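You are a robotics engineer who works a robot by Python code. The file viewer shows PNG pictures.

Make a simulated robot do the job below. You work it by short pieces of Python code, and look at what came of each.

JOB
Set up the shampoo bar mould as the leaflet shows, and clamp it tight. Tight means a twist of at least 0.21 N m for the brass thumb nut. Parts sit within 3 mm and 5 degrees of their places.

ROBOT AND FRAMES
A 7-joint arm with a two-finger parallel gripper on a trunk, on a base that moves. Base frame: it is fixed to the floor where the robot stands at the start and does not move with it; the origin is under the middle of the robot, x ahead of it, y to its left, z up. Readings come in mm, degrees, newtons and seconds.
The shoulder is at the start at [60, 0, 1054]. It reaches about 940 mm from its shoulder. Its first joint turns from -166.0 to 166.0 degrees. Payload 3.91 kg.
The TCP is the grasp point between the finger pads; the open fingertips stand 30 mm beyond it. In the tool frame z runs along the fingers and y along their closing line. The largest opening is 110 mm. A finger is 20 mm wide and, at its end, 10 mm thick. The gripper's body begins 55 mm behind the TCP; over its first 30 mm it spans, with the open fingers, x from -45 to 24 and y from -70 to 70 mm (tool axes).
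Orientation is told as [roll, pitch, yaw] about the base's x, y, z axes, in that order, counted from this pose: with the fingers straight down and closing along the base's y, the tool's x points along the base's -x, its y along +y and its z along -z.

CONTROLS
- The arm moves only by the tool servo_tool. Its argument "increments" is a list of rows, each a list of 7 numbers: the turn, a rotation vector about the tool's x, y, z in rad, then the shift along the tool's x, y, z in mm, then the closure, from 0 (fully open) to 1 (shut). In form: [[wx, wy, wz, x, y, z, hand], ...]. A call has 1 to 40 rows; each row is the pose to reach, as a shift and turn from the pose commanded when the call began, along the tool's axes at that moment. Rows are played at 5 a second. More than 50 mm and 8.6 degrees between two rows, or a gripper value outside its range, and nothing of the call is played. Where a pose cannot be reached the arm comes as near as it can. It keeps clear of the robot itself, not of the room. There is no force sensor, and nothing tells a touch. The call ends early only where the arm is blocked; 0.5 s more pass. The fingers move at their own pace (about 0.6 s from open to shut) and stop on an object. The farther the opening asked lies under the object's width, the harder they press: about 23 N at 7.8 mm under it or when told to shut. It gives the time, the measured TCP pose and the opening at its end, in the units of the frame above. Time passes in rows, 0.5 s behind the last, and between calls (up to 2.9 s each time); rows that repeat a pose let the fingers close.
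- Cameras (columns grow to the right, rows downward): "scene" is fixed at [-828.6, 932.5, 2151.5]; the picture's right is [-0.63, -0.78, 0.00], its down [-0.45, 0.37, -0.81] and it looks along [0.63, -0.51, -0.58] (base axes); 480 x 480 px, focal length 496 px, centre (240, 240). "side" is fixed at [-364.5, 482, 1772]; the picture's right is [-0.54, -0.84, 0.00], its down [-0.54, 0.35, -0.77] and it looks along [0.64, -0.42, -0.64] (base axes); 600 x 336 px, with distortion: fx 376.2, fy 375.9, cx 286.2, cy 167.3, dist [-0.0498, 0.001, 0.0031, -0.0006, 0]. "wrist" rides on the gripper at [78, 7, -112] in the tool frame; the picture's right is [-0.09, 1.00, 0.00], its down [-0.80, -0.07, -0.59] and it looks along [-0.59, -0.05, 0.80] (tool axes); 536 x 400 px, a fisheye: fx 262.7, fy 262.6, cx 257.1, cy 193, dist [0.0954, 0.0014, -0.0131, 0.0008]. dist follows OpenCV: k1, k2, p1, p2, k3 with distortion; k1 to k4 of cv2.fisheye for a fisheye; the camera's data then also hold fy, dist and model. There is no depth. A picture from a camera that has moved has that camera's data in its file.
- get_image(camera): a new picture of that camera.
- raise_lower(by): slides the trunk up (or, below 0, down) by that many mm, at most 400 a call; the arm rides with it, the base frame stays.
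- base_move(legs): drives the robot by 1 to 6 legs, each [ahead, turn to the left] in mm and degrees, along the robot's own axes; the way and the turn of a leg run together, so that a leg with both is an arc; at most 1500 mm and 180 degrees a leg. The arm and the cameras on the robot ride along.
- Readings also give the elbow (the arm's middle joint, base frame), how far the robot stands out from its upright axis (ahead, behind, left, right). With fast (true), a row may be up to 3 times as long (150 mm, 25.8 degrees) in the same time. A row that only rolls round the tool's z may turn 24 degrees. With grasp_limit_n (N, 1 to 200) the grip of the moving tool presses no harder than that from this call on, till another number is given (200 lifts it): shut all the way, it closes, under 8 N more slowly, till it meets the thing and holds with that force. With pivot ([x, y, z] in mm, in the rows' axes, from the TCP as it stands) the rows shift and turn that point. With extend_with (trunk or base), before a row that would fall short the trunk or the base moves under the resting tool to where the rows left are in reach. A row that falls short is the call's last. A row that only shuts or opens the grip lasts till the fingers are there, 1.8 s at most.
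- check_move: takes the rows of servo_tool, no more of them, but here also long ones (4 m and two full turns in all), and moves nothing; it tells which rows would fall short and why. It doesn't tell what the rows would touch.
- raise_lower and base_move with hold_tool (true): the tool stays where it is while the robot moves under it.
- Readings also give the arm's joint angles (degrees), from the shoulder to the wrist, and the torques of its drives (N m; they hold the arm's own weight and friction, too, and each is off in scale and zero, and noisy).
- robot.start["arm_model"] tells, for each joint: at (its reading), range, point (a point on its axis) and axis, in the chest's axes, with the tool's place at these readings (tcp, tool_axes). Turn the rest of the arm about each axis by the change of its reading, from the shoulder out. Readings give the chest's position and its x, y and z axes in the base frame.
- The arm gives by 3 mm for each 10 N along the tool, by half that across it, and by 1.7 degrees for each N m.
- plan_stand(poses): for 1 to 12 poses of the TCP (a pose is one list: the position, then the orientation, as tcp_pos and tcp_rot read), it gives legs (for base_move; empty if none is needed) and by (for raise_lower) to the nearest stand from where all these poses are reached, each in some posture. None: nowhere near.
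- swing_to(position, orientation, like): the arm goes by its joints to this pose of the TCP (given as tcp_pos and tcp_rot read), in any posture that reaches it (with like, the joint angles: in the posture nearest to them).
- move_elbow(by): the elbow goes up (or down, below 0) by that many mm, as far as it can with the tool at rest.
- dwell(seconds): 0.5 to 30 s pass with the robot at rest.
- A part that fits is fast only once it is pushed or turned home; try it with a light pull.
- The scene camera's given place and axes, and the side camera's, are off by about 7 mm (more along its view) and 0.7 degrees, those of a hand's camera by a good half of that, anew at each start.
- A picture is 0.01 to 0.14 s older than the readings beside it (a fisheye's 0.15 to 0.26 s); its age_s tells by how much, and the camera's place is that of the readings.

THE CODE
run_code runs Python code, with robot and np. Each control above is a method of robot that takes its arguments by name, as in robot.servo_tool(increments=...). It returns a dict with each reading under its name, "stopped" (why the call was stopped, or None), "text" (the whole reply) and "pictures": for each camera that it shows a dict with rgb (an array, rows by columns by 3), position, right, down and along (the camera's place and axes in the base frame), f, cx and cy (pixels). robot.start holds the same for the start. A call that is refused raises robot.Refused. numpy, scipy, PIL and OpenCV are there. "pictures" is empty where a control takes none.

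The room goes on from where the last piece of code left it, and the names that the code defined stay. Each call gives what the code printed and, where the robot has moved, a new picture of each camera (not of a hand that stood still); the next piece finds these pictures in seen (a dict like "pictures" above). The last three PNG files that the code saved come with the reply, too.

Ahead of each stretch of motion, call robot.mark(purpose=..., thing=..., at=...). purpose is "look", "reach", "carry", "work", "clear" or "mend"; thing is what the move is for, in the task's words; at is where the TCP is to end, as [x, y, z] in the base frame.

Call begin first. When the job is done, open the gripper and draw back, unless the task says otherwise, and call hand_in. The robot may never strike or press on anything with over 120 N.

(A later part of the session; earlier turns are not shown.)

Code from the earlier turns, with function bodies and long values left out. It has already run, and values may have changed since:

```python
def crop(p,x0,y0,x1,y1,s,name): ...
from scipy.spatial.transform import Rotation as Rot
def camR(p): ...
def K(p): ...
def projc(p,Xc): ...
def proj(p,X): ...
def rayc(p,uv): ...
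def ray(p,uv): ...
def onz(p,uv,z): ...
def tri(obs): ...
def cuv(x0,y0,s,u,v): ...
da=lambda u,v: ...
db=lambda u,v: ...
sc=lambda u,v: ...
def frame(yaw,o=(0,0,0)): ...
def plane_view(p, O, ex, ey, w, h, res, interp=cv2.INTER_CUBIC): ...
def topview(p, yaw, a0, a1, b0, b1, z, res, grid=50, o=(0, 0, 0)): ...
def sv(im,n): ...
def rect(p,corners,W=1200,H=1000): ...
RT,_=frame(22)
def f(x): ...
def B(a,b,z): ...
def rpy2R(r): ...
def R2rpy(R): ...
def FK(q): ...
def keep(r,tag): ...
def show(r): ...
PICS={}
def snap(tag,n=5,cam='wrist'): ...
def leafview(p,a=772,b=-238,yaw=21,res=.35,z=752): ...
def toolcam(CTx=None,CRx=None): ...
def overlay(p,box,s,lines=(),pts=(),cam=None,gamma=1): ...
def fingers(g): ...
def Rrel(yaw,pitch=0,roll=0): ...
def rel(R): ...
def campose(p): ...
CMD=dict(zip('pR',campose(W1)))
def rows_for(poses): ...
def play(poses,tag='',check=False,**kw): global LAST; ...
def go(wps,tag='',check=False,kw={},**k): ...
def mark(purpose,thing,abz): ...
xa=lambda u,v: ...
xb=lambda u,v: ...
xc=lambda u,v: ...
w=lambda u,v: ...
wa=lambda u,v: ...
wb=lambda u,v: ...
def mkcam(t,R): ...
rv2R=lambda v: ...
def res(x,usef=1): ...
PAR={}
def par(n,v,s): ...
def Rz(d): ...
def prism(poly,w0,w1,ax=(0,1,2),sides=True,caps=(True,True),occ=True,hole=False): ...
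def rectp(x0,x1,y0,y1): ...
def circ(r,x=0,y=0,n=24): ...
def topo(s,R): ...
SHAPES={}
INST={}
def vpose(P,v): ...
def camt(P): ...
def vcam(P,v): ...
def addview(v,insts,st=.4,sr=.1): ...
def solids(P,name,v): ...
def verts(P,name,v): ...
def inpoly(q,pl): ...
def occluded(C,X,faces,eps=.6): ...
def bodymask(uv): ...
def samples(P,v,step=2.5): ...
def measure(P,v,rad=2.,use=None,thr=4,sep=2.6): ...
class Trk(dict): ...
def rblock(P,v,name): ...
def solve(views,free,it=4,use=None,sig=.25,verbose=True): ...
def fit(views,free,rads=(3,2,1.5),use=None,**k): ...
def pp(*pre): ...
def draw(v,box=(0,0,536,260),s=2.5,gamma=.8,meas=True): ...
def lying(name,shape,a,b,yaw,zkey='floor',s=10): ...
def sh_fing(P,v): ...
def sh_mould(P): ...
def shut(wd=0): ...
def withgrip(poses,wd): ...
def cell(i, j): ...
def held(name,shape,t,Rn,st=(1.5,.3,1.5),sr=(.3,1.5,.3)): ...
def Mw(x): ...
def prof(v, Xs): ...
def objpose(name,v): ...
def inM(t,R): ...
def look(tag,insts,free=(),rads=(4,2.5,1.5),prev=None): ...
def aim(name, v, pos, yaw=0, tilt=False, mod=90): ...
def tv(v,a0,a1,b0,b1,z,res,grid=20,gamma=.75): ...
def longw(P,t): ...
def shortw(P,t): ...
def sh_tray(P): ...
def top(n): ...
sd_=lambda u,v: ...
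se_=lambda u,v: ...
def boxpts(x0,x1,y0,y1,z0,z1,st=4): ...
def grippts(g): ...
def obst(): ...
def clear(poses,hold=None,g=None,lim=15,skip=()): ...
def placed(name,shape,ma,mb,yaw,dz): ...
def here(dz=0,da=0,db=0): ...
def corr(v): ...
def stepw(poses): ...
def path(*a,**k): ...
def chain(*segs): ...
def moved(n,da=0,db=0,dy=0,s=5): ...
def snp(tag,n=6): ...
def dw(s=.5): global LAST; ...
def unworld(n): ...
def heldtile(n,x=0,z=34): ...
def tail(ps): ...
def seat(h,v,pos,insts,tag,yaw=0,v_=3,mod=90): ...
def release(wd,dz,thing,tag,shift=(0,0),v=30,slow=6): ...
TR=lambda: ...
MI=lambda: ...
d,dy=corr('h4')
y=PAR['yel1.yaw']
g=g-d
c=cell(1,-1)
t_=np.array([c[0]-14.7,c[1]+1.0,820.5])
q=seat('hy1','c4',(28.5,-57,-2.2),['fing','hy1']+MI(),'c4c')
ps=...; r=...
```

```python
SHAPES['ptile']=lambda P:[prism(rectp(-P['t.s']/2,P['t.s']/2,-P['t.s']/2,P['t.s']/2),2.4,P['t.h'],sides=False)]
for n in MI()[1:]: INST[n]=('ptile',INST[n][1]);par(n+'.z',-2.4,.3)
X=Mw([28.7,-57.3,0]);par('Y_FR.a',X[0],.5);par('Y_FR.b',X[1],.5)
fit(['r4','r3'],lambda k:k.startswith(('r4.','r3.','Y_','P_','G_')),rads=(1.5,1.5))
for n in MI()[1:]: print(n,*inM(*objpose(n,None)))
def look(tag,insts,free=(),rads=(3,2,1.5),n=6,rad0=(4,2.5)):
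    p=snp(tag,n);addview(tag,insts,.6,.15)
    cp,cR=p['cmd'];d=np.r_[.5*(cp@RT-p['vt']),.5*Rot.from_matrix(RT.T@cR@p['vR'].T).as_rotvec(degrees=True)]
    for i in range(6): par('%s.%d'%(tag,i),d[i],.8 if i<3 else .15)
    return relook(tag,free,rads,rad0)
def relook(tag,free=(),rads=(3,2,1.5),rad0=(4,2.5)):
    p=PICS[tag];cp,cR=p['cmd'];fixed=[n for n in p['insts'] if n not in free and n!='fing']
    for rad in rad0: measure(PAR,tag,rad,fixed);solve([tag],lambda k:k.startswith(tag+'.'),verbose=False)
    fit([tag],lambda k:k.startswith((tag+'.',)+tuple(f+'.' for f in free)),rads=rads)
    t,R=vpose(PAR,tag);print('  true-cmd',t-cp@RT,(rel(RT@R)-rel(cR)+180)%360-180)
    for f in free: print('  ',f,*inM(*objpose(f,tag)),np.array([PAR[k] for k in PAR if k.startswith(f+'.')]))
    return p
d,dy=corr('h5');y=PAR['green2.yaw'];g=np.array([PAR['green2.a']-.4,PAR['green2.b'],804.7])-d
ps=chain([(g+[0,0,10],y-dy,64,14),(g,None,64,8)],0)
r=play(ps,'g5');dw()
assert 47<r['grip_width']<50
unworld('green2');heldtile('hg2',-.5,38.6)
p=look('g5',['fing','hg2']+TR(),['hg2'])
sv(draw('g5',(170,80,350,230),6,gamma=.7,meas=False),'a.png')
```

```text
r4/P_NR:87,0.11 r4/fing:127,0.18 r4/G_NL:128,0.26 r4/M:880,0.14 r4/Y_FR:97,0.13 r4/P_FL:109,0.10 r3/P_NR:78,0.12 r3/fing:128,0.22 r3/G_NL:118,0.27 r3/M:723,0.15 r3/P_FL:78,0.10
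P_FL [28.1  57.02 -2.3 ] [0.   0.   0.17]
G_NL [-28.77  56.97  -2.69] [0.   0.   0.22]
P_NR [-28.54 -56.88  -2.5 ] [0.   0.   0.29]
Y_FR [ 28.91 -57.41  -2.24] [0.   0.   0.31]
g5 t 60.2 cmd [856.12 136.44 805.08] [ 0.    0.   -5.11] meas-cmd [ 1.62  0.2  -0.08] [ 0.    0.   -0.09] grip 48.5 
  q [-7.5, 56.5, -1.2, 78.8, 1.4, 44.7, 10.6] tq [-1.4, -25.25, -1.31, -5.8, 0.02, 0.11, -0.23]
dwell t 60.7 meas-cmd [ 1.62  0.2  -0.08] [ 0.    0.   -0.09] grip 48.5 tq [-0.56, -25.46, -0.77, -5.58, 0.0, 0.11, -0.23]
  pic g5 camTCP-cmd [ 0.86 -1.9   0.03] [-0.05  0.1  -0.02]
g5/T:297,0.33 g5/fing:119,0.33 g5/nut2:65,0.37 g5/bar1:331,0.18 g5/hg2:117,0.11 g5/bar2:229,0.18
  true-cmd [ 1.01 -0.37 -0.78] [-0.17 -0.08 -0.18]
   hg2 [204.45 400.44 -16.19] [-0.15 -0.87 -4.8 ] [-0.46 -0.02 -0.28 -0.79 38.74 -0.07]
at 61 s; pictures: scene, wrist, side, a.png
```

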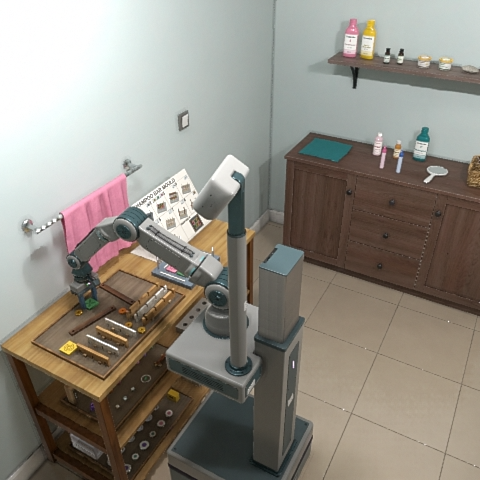

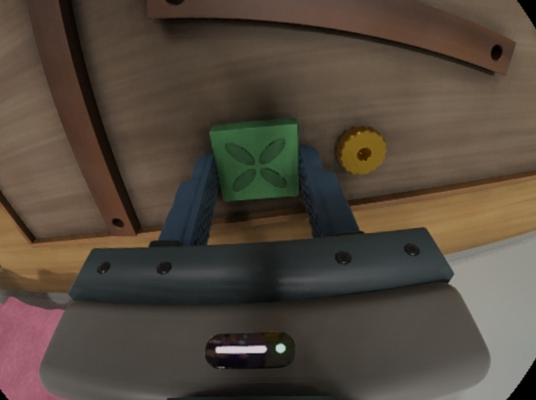

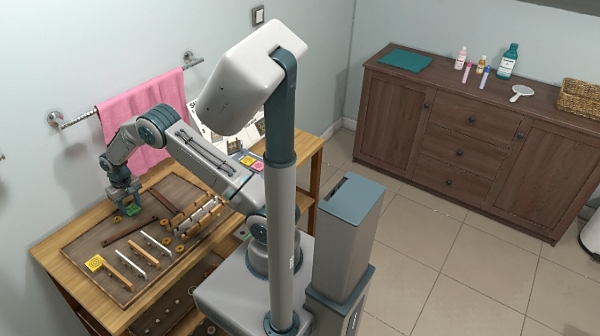

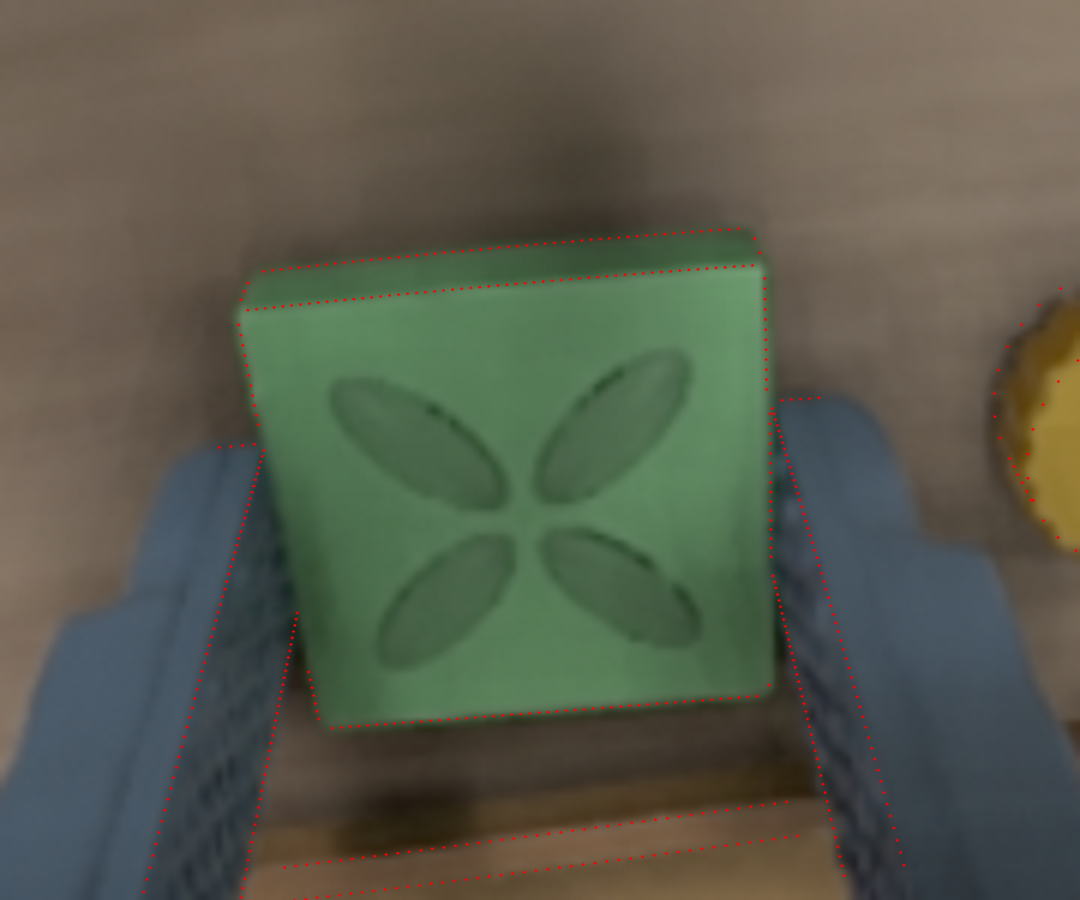

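```python
c=cell(1,0);t_=np.array([c[0]+.3,c[1]+1.2,827])
mark('carry','green tile',(t_[0],t_[1],817))
ps=tail(path([(here(14),None,None,14),((835,115,860),-8,None,32),((660,-120,868),-75,None,45),(t_+[-3,20,28],-90,None,40),(t_+[0,0,12],-90.3,None,22),(t_,-90.3,None,8)]));clear(ps,'hg2',48.5)
r=play(ps,'c5')
p=look('c5',['fing','hg2']+MI(),['hg2'])
sv(draw('c5',(100,0,400,240),4.3,gamma=.7,meas=False),'a.png')
```

```text
clearance (20 rows): part-base 6.2@20; part-floor 6.5@1; part-P_FL 6.8@19; part-Y_FR 8.6@19; part-G_NL 10.3@19; hand-fence 10.7@20; part-P_NR 11.1@19; part-fence 11.6@20
c5 t 65.0 cmd [ 679.11 -262.36  827.  ] [  0.    0.  -90.3] meas-cmd [-2.03 -0.63  0.6 ] [ 0.  -0.2  0.1] grip 48.5 
  q [23.2, 48.1, -19.7, 96.6, 23.2, 39.2, 34.9] tq [-0.44, -22.6, -3.76, -5.17, 0.03, 0.2, -0.27]
  pic c5 camTCP-cmd [ 0.14  0.44 -0.27] [ 0.06 -0.    0.12]
c5/P_NR:16,0.29 c5/fing:100,0.28 c5/G_NL:98,0.26 c5/hg2:90,0.16 c5/M:564,0.24 c5/Y_FR:21,0.11 c5/P_FL:105,0.44
  true-cmd [ 0.36 -0.15  0.12] [-0.01 -0.15 -0.  ]
   hg2 [29.06  0.82  7.03] [ -0.16  -0.26 -89.86] [-0.14  0.16 -0.09 -0.11 38.34 -0.03]
at 65 s; pictures: scene, wrist, side, a.png
```

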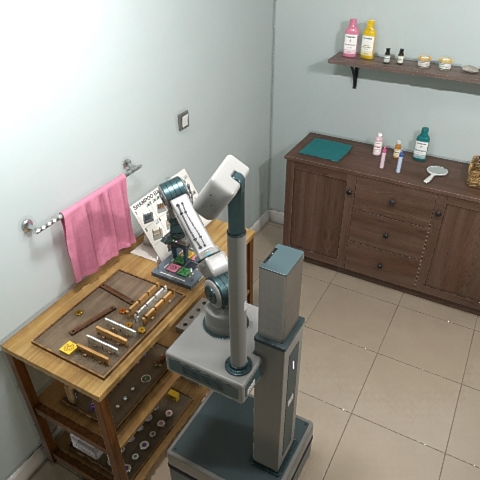

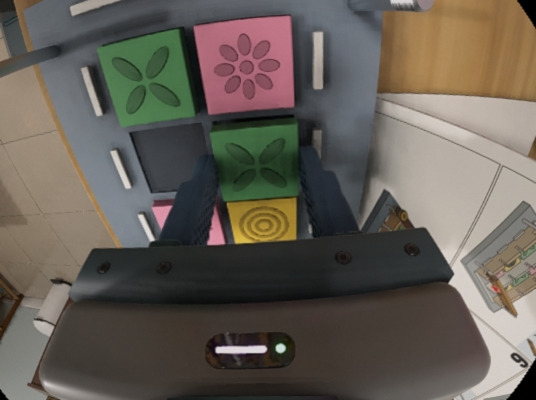

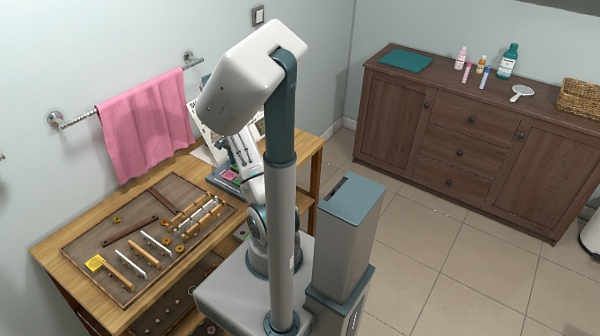

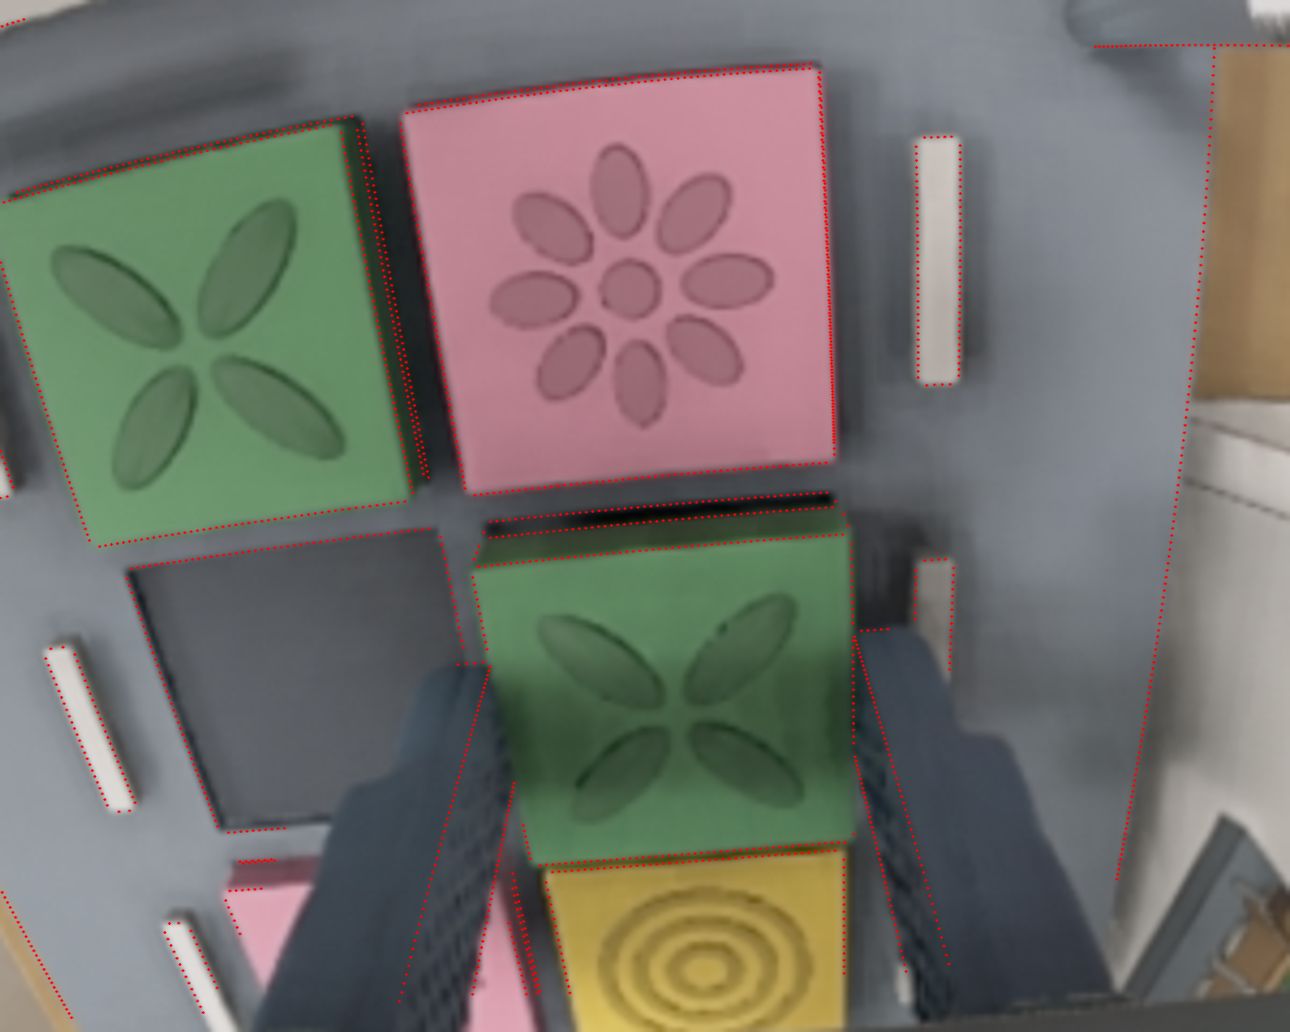

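```python
p_,R_=aim('hg2','c5',(28.5,0,2.2))
r=play(tail(path([(p_,R_,None,6)])),'c5b')
p=look('c5b',['fing','hg2']+MI(),['hg2'])
q=seat('hg2','c5b',(28.5,0,-2.0),['fing','hg2']+MI(),'c5c')
sv(draw('c5c',(170,80,350,230),6,gamma=.7,meas=False),'a.png')
```

```text
c5b t 65.9 cmd [ 678.55 -263.17  822.17] [  0.     0.   -90.44] meas-cmd [-1.67  0.48  1.23] [ 0.   -0.2   0.24] grip 48.5 
  q [23.4, 48.6, -19.5, 96.6, 23.4, 38.7, 34.7] tq [-0.54, -21.43, -2.89, -4.64, 0.15, 0.04, -0.33]
  pic c5b camTCP-cmd [0.84 0.93 0.63] [-0.02 -0.05  0.23]
c5b/P_NR:17,0.37 c5b/fing:99,0.30 c5b/G_NL:102,0.23 c5b/hg2:86,0.12 c5b/M:516,0.26 c5b/Y_FR:46,0.19 c5b/P_FL:108,0.35
  true-cmd [ 0.65 -0.11  0.07] [-0.03 -0.12  0.14]
   hg2 [28.74  0.02  2.3 ] [ -0.16  -0.38 -89.89] [-0.18  0.13 -0.13 -0.26 38.19 -0.  ]
c5c t 66.8 cmd [ 678.31 -263.19  817.87] [  0.     0.   -90.55] meas-cmd [-0.06  0.16  1.63] [ 0.   -0.2   0.35] grip 48.5 
  q [23.5, 49.0, -19.3, 96.5, 23.6, 38.3, 34.6] tq [-0.43, -22.92, -3.41, -5.14, 0.05, 0.04, -0.22]
  pic c5c camTCP-cmd [0.52 1.05 0.27] [ 0.04 -0.16  0.46]
c5c/P_NR:16,0.29 c5c/fing:96,0.32 c5c/G_NL:104,0.29 c5c/hg2:58,0.17 c5c/M:543,0.26 c5c/Y_FR:43,0.23 c5c/P_FL:111,0.34
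  true-cmd [ 0.79 -0.23  0.72] [ 0.04 -0.14  0.25]
   hg2 [28.65 -0.24 -1.58] [ -0.04  -0.34 -89.92] [-0.29  0.08 -0.17 -0.21 38.41  0.02]
at 67 s; pictures: scene, wrist, side, a.png
```

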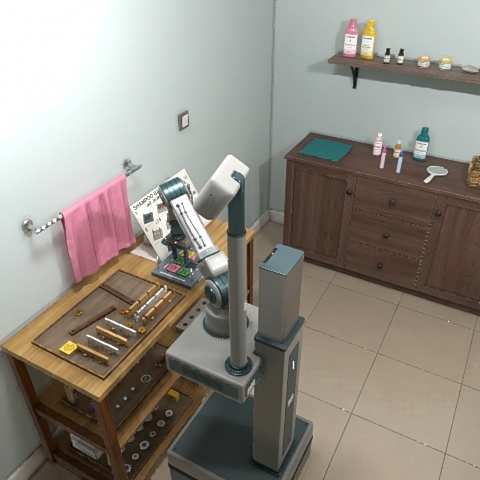

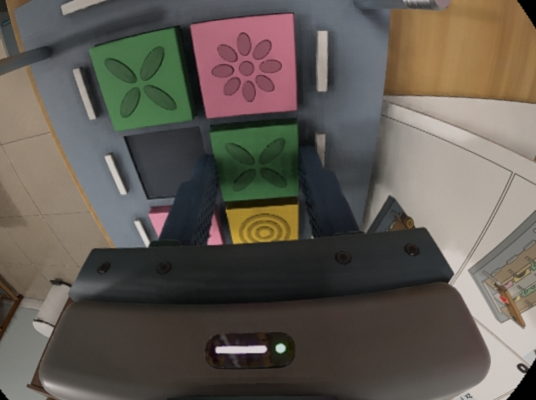

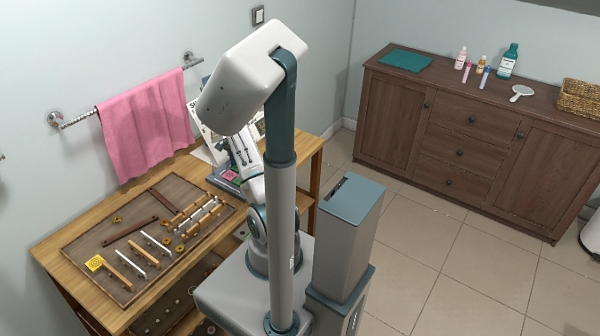

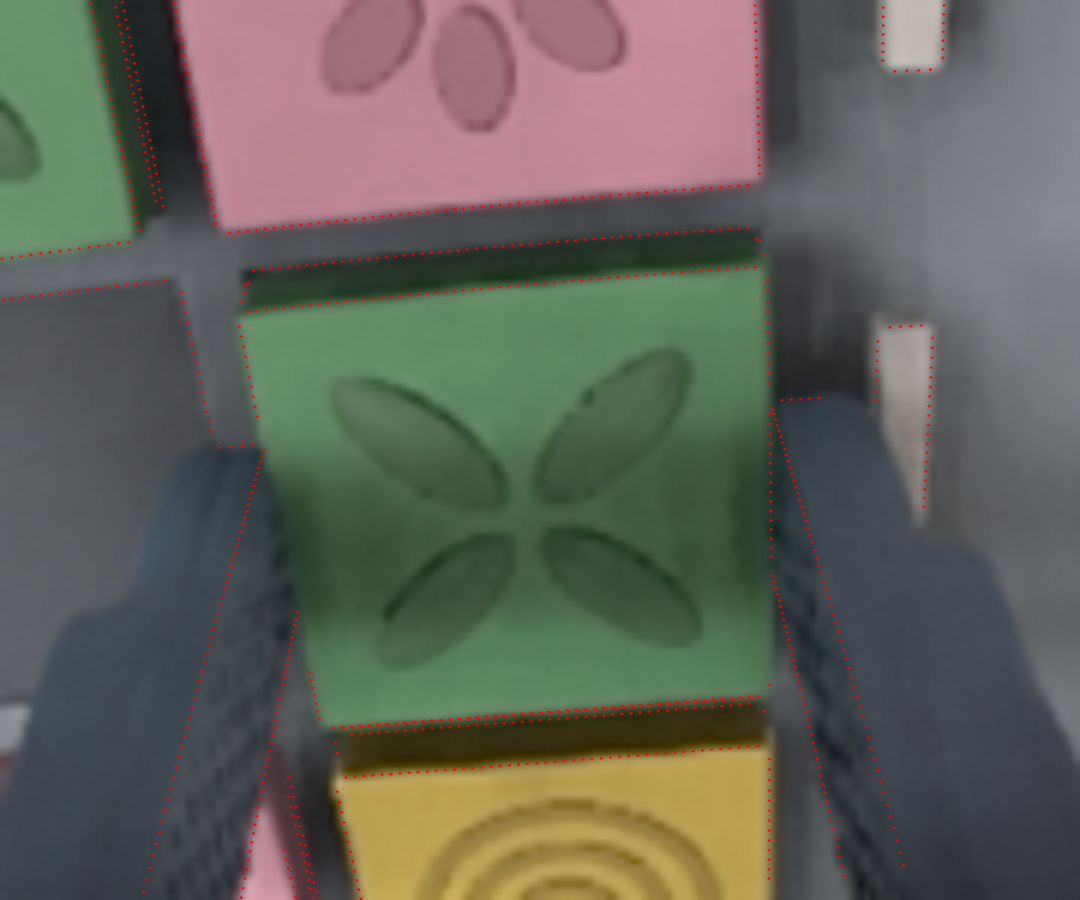

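```python
placed('G_FM','ptile',28.6,-.2,0,-2.4);par('G_FM.z',-2.4,.5)
r=release(54,36,'green tile','r5');p=look('r5',['fing']+MI(),['G_FM'],rads=(1.5,1.5))
sv(overlay(p,(100,20,450,240),3.4),'a.png')
y=PAR['yel2.yaw'];g=np.array([PAR['yel2.a'],PAR['yel2.b'],805.3])
mark('reach','yellow tile',g)
ps=tail(path([((660,-120,868),-80,54,45),((745,335,866),y,54,45),(g+[-.8,-.4,22],y,54,20)]));clear(ps)
r=play(ps,'h6');dw()
p=look('h6',['fing']+TR(),['yel2','SW2','SD2','SW1'])
sv(draw('h6',(50,0,450,240),3.3,gamma=.7,meas=False),'b.png')
```

```text
r5 t 68.3 cmd [ 678.31 -263.19  853.87] [  0.     0.   -90.55] meas-cmd [-1.19 -0.24  0.53] [ 0.   -0.2  -0.15] grip 53.5 
  q [21.4, 45.5, -22.4, 96.8, 23.7, 42.2, 35.0] tq [-1.22, -21.47, -3.87, -5.08, -0.02, 0.18, -0.23]
  pic r5 camTCP-cmd [ 0.48  1.98 -0.32] [ 0.1  -0.09 -0.11]
r5/P_NR:15,0.23 r5/fing:115,0.26 r5/G_FM:76,0.11 r5/G_NL:77,0.19 r5/M:520,0.22 r5/Y_FR:79,0.16 r5/P_FL:91,0.34
  true-cmd [ 0.24  0.13 -0.7 ] [ 0.05 -0.18 -0.25]
   G_FM [28.93 -0.03 -2.17] [0.   0.   0.16] [ 679.24 -263.59   -0.24   -2.17]
clearance (18 rows): 
h6 t 72.3 cmd [755.09 355.24 827.3 ] [ 0.    0.   -1.84] meas-cmd [-1.83 -0.7   0.2 ] [-0.3  -0.1  -0.26] grip 53.5 
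  q [-31.3, 50.6, -2.1, 86.9, 2.1, 42.6, 30.3] tq [-1.86, -23.89, -1.45, -5.46, 0.04, -0.03, -0.24]
dwell t 72.8 meas-cmd [-2.11 -0.59  0.1 ] [-0.3  -0.1  -0.26] grip 53.5 tq [-0.74, -24.73, -0.89, -5.36, 0.08, 0.15, -0.19]
  pic h6 camTCP-cmd [ 0.1  -1.36 -0.5 ] [-0.22  0.12 -0.23]
h6/SW2:123,0.23 h6/SD1:82,0.28 h6/T:92,0.34 h6/fing:127,0.20 h6/SD2:154,0.10 h6/bar1:70,0.06 h6/SW1:183,0.15 h6/bar2:214,0.17 h6/yel2:131,0.12
  true-cmd [-0.18  0.   -0.43] [-0.19 -0.13 -0.32]
   yel2 [101.23 619.24 -15.6 ] [ 0.    0.   -1.58] [755.95 355.15  -1.99]
   SW2 [-10.79 609.12 -15.6 ] [ 0.    0.   -0.33] [643.86 345.82  -0.74]
   SD2 [-10.79 559.02 -15.6 ] [ 0.   0.  -0.3] [643.5  295.72  -0.71]
   SW1 [-10.81 509.06 -15.6 ] [ 0.    0.   -0.39] [643.12 245.77  -0.8 ]
at 73 s; pictures: scene, wrist, side, a.png, b.png
```

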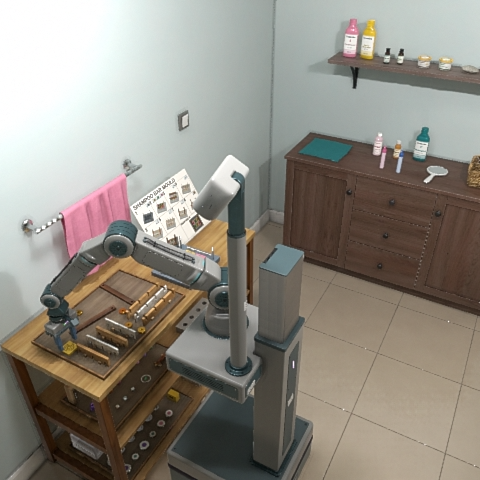

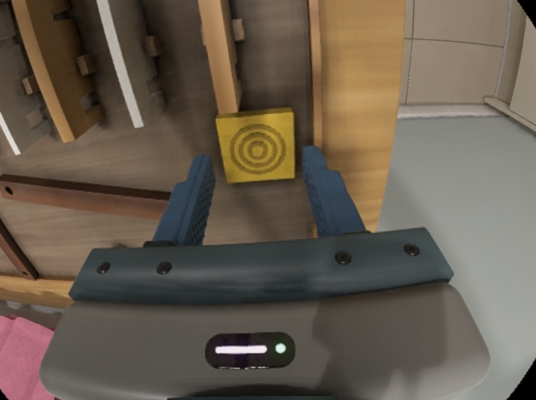

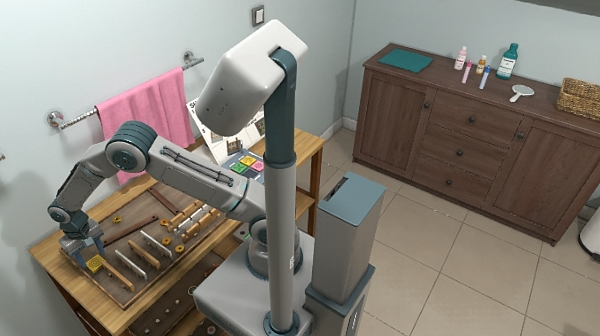

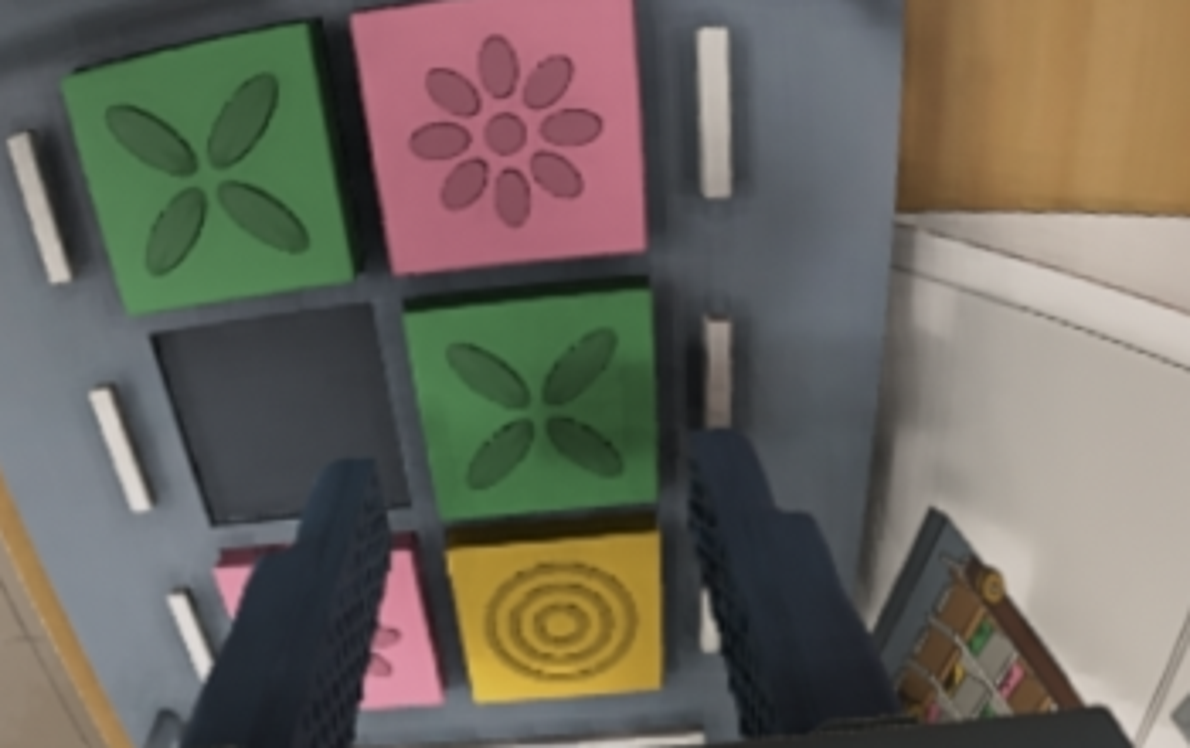

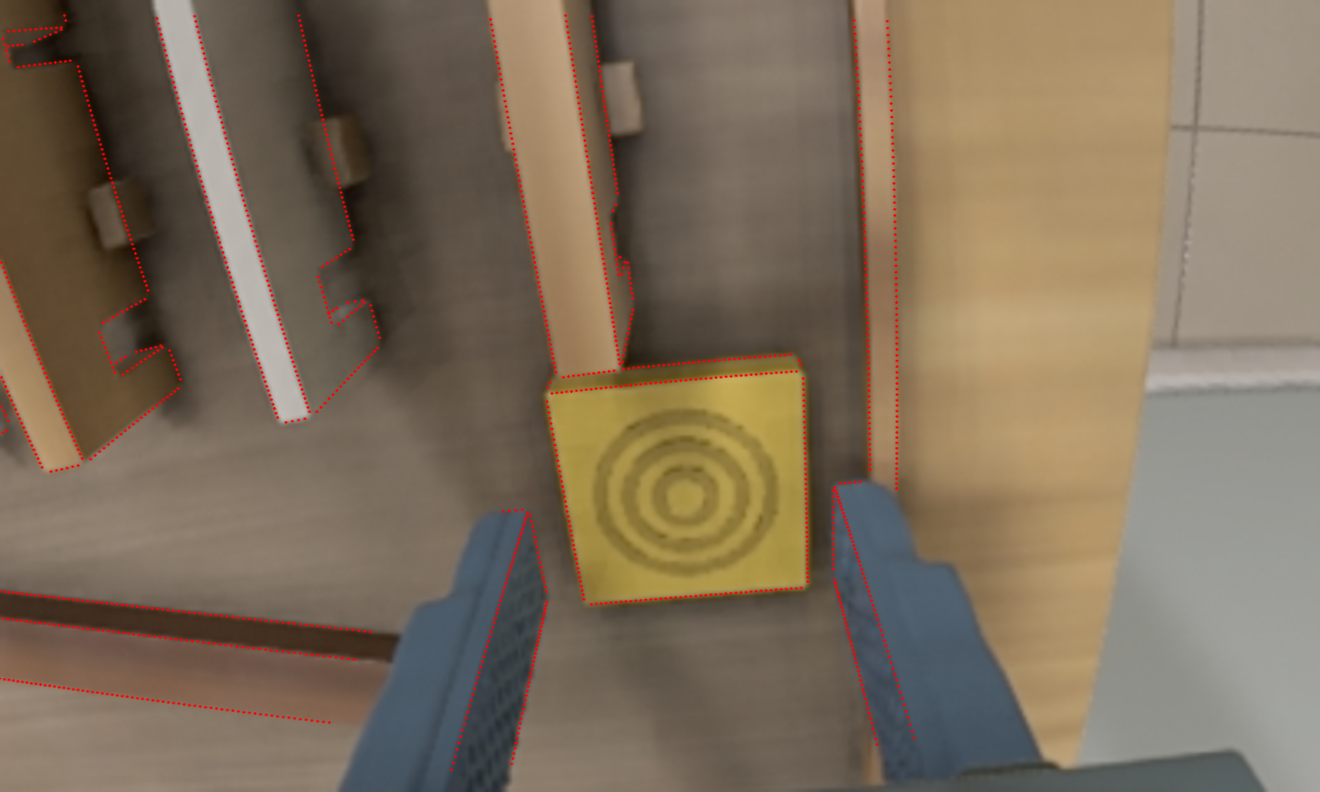

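```python
d,dy=corr('h6');y=PAR['yel2.yaw'];g=np.array([PAR['yel2.a']-.3,PAR['yel2.b']-.2,805.0])-d
ps=chain([(g+[0,0,10],y-dy,54,14),(g,None,54,8)],0)
r=play(ps,'g6');dw()
unworld('yel2');heldtile('hy2',-.5,38.8)
p=look('g6',['fing','hy2']+TR(),['hy2'])
sv(draw('g6',(170,80,350,230),6,gamma=.7,meas=False),'a.png')
```

```text
g6 t 74.9 cmd [755.83 354.94 805.43] [ 0.    0.   -1.67] meas-cmd [-0.79 -0.26 -0.13] [-0.1  -0.1   0.07] grip 48.5 
  q [-31.2, 52.8, -1.9, 86.7, 2.0, 40.6, 29.8] tq [-0.38, -24.65, -1.11, -4.96, 0.04, 0.05, -0.24]
dwell t 75.4 meas-cmd [-0.79 -0.26 -0.13] [-0.1  -0.1   0.07] grip 48.5 tq [-0.83, -24.09, -1.13, -5.0, 0.0, 0.1, -0.26]
  pic g6 camTCP-cmd [-0.54 -0.22  0.06] [-0.32  0.14  0.06]
g6/SW2:138,0.31 g6/T:103,0.44 g6/fing:122,0.31 g6/SD2:166,0.13 g6/bar2:177,0.15 g6/bar1:46,0.11 g6/SW1:172,0.26 g6/SD1:26,0.22 g6/hy2:99,0.16
  true-cmd [-0.9   0.33 -0.41] [-0.3  -0.02  0.08]
   hy2 [100.63 619.04 -16.17] [-0.35 -0.43 -1.54] [-0.41  0.04 -0.1  -0.41 39.44  0.35]
at 75 s; pictures: scene, wrist, side, a.png
```

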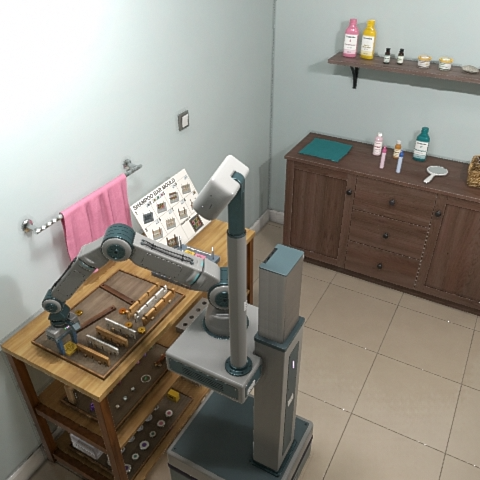

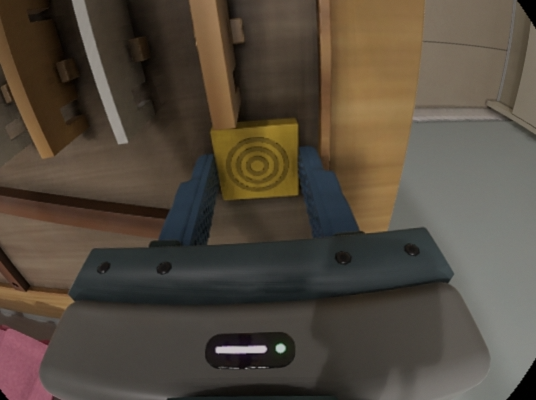

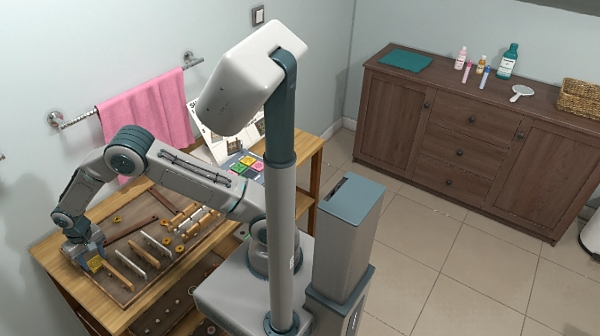

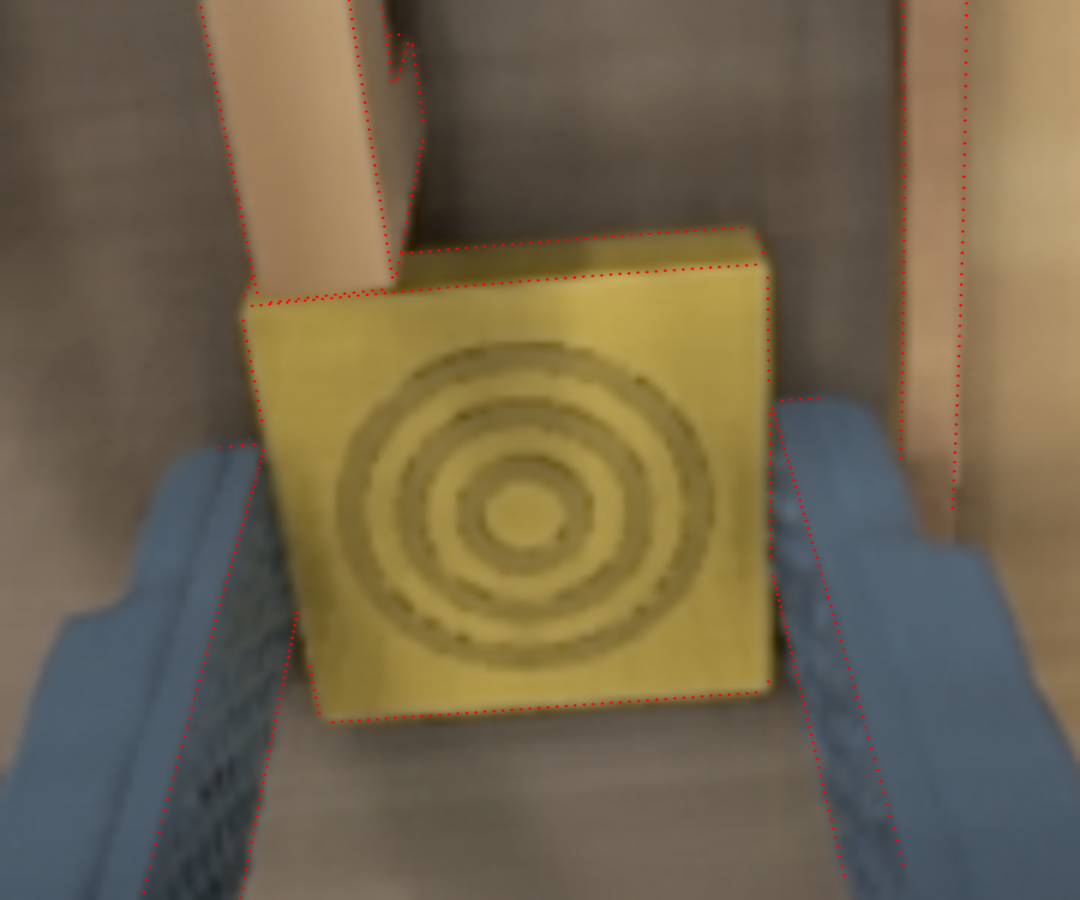

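```python
c=cell(-1,0);t_=np.array([c[0]-.5,c[1]+.3,826.5])
mark('carry','yellow tile',(t_[0],t_[1],821))
ps=tail(path([(here(14),None,None,14),(here(58,1),None,None,30),((720,290,872),-8,None,40),((648,-120,868),-78,None,45),((640,-225,858),-90,None,40),(t_+[0,0,14],-90.4,None,22),(t_,-90.4,None,8)]));clear(ps,'hy2',48.5)
r=play(ps,'c6')
p=look('c6',['fing','hy2']+MI(),['hy2'])
sv(draw('c6',(100,0,400,240),4.3,gamma=.7,meas=False),'a.png')
```

```text
clearance (23 rows): part-base 5.1@23; part-floor 6.3@1; hand-G_FM 6.7@23; part-P_NR 7.0@22; part-G_NL 7.4@22; part-G_FM 8.3@22; hand-rim 9.1@1; hand-fence 10.2@23; part-fence 10.8@23; part-P_FL 10.9@23; part-Y_FR 11.6@22; part-SW2 12.9@3; part-rim 13.3@1; hand-base 14.7@23
c6 t 80.2 cmd [ 621.31 -262.86  826.5 ] [  0.    0.  -90.4] meas-cmd [-0.87 -0.44  0.8 ] [0.1 0.  0.2] grip 48.5 
  q [26.1, 43.9, -19.9, 106.3, 24.9, 34.1, 28.1] tq [-0.31, -21.21, -2.66, -4.7, 0.04, 0.21, -0.22]
  pic c6 camTCP-cmd [-0.72 -0.65  1.19] [-0.01  0.11  0.24]
c6/P_NR:22,0.35 c6/fing:104,0.34 c6/G_FM:59,0.29 c6/G_NL:105,0.23 c6/M:491,0.25 c6/Y_FR:20,0.09 c6/hy2:101,0.13 c6/P_FL:102,0.18
  true-cmd [ 0.1  -0.15  0.75] [-0.1  -0.09  0.16]
   hy2 [-29.     0.01   6.24] [ -0.18   0.2  -90.29] [-0.07  0.09 -0.03  0.29 39.25  0.46]
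at 80 s; pictures: scene, wrist, side, a.png
```

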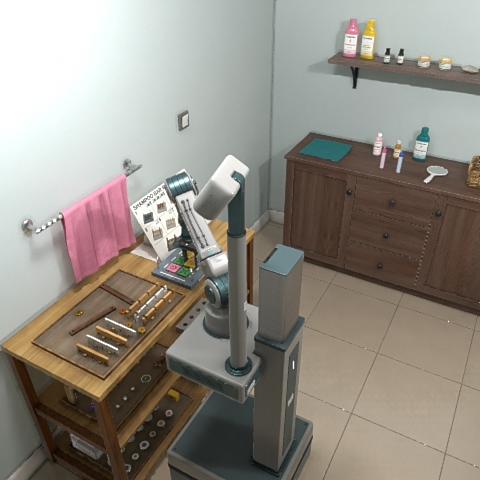

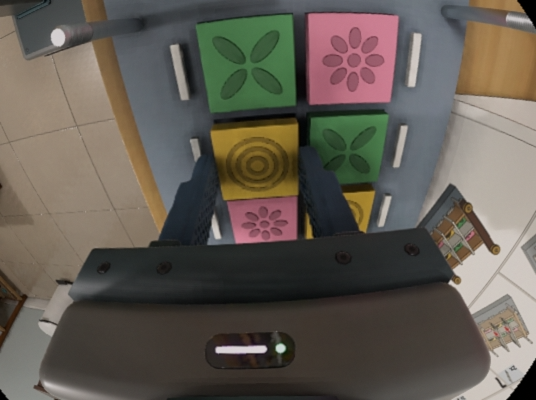

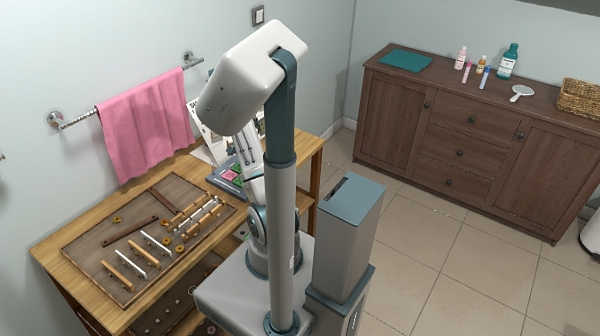

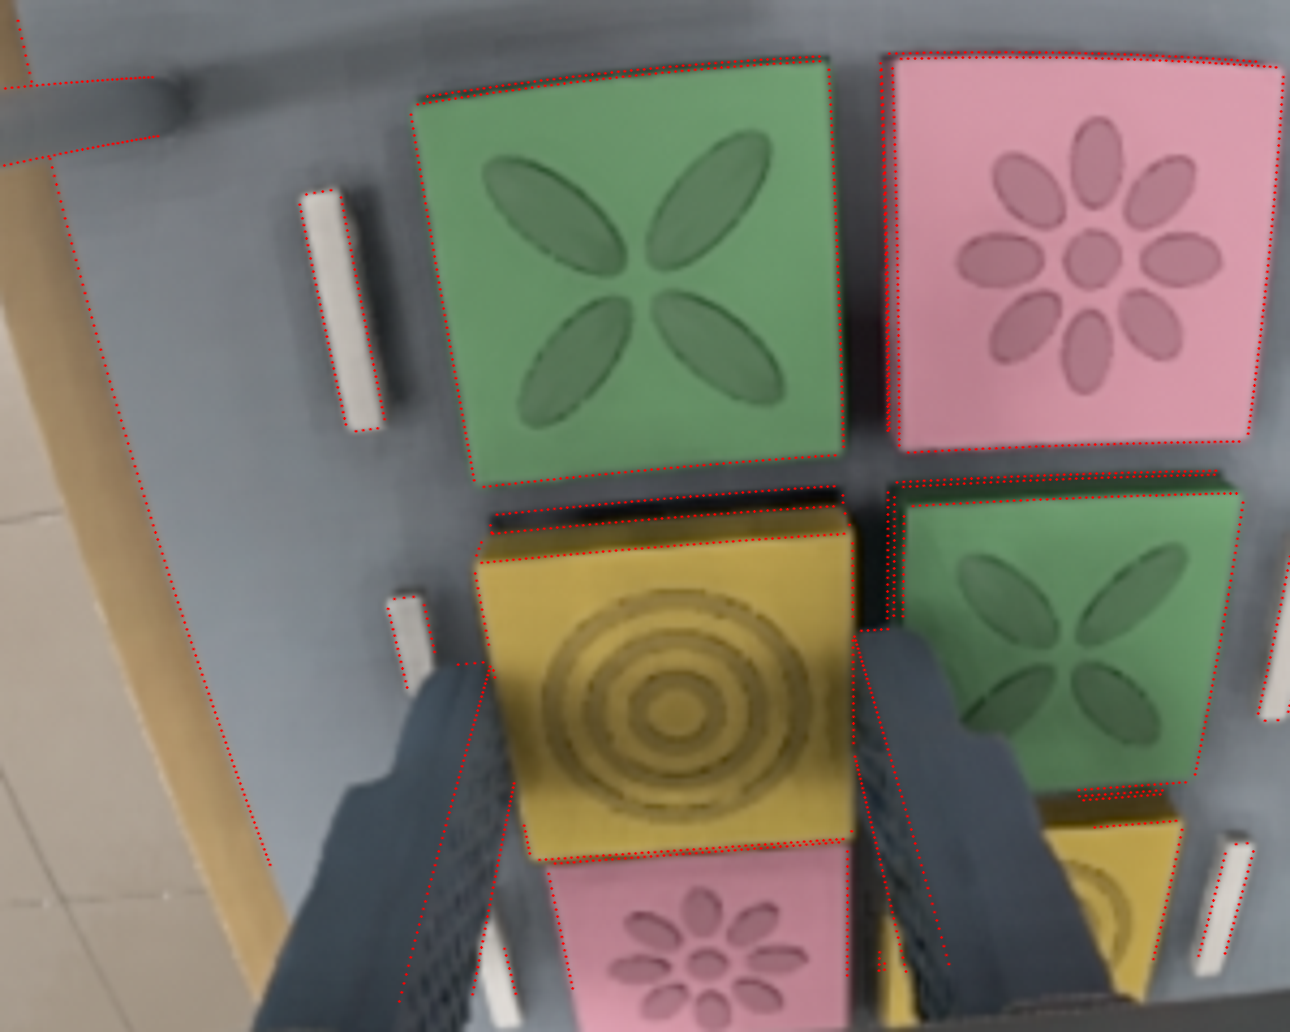

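```python
p_,R_=aim('hy2','c6',(-28.5,0,.4))
r=play(tail(path([(p_+[0,0,3],R_,None,4),(p_,R_,None,3)])),'c6b');dw()
p=look('c6b',['fing','hy2']+MI(),['hy2'])
sv(draw('c6b',(170,80,350,230),6,gamma=.7,meas=False),'a.png')
```

```text
c6b t 81.1 cmd [ 621.81 -262.87  820.66] [  0.     0.   -90.11] meas-cmd [-1.75 -0.06  1.24] [ 0.1   0.   -0.09] grip 48.5 
  q [26.4, 44.5, -19.6, 106.2, 25.1, 33.6, 27.9] tq [-1.28, -20.68, -3.31, -4.68, -0.05, 0.2, -0.12]
dwell t 81.6 meas-cmd [-1.62 -0.    1.24] [ 0.1   0.   -0.09] grip 48.5 tq [-0.87, -20.6, -2.97, -4.28, 0.04, 0.14, -0.26]
  pic c6b camTCP-cmd [-0.09 -0.17  0.57] [-0.06  0.16 -0.06]
c6b/P_NR:46,0.20 c6b/fing:96,0.40 c6b/G_FM:61,0.52 c6b/G_NL:109,0.16 c6b/M:451,0.25 c6b/Y_FR:19,0.09 c6b/hy2:84,0.11 c6b/P_FL:120,0.26
  true-cmd [-0.12 -0.64  0.64] [-0.12 -0.07 -0.16]
   hy2 [-28.75  -0.58   0.54] [ -0.12  -0.25 -90.34] [-0.17  0.01 -0.05 -0.18 39.01  0.47]
at 82 s; pictures: scene, wrist, side, a.png
```

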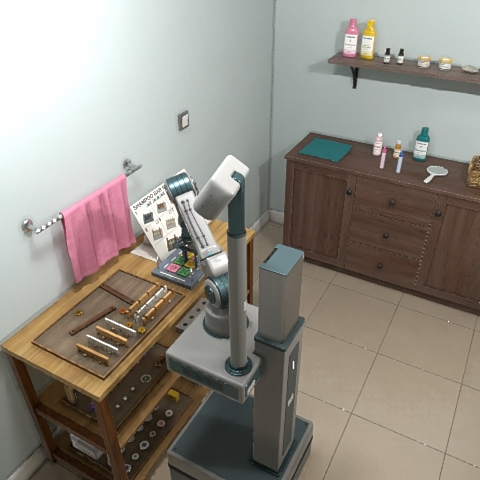

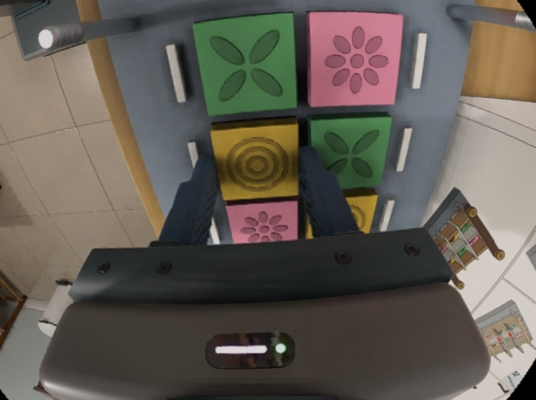

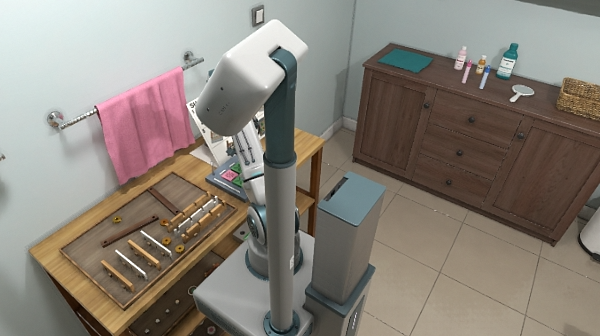

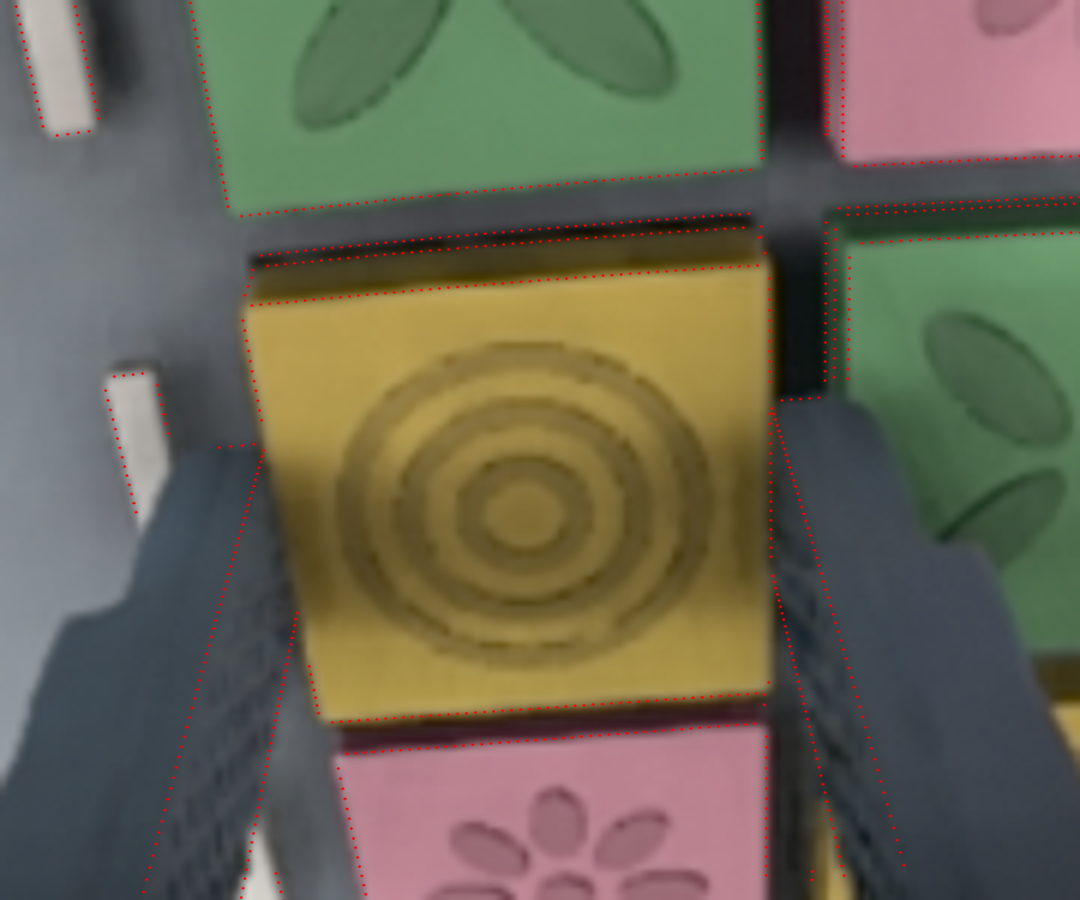

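```python
p_,R_=aim('hy2','c6b',(-28.5,0,-.1))
r=play([(p_@RT.T if False else RT@p_,R_,0)],'c6c');dw()
p=look('c6c',['fing','hy2']+MI(),['hy2'])
q=inM(*objpose('hy2','c6c'))[0]
if abs(q[0]+28.5)<.35 and abs(q[1])<.35:
    placed('Y_NM','ptile',-28.5,0,0,-2.4)
    r=release(54,36,'yellow tile','r6');dw();p=look('r6',['fing']+MI(),['Y_NM','G_FM'],rads=(1.5,1.5))
    sv(overlay(p,(130,0,450,240),3.8),'a.png')
```

```text
c6c t 82.1 cmd [ 622.06 -262.29  820.02] [  0.     0.   -89.77] meas-cmd [-1.76 -0.3   1.78] [ 0.1  -0.1  -0.13] grip 48.5 
  q [26.4, 44.4, -19.5, 106.4, 25.1, 33.3, 27.6] tq [-1.41, -19.68, -1.88, -3.26, 0.06, 0.35, -0.33]
dwell t 82.6 meas-cmd [-2.82 -1.59  1.98] [ 0.1  -0.1  -0.13] grip 48.5 tq [-2.1, -19.87, -1.61, -2.97, 0.14, 0.45, -0.32]
  pic c6c camTCP-cmd [-1.3  -0.19  1.86] [ 0.11 -0.04 -0.13]
c6c/P_NR:46,0.17 c6c/fing:92,0.37 c6c/G_FM:60,0.69 c6c/G_NL:109,0.16 c6c/M:454,0.26 c6c/Y_FR:18,0.08 c6c/hy2:85,0.11 c6c/P_FL:128,0.30
  true-cmd [-0.27 -0.81  1.17] [ 0.08 -0.19 -0.19]
   hy2 [-28.51  -0.22   0.47] [  0.08  -0.35 -89.99] [-0.15 -0.   -0.04 -0.17 38.98  0.44]
r6 t 84.2 cmd [ 622.06 -262.29  856.02] [  0.     0.   -89.77] meas-cmd [-0.14  1.31 -0.22] [ 0.1  -0.1  -0.13] grip 53.4 
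  q [24.8, 40.6, -21.5, 106.6, 23.3, 37.0, 29.1] tq [-1.23, -20.59, -3.49, -4.96, -0.06, 0.18, -0.2]
dwell t 84.7 meas-cmd [-0.22  1.13 -0.22] [ 0.1  -0.1  -0.13] grip 53.4 tq [-0.39, -19.92, -3.64, -4.73, 0.05, 0.03, -0.19]
  pic r6 camTCP-cmd [-0.08 -0.56  0.19] [ 0.09 -0.06  0.02]
r6/P_NR:88,0.18 r6/fing:116,0.29 r6/G_FM:56,0.10 r6/G_NL:88,0.21 r6/M:491,0.24 r6/Y_FR:17,0.17 r6/P_FL:84,0.24 r6/Y_NM:76,0.07
  true-cmd [ 0.38 -0.23 -0.53] [ 0.06 -0.19 -0.17]
   Y_NM [-28.59  -0.05  -1.93] [0.   0.   0.02] [ 621.73 -263.21   -0.38   -1.93]
   G_FM [28.6  -0.23 -2.43] [0.   0.   0.66] [ 678.91 -263.79    0.26   -2.43]
at 85 s; pictures: scene, wrist, side, a.png
```

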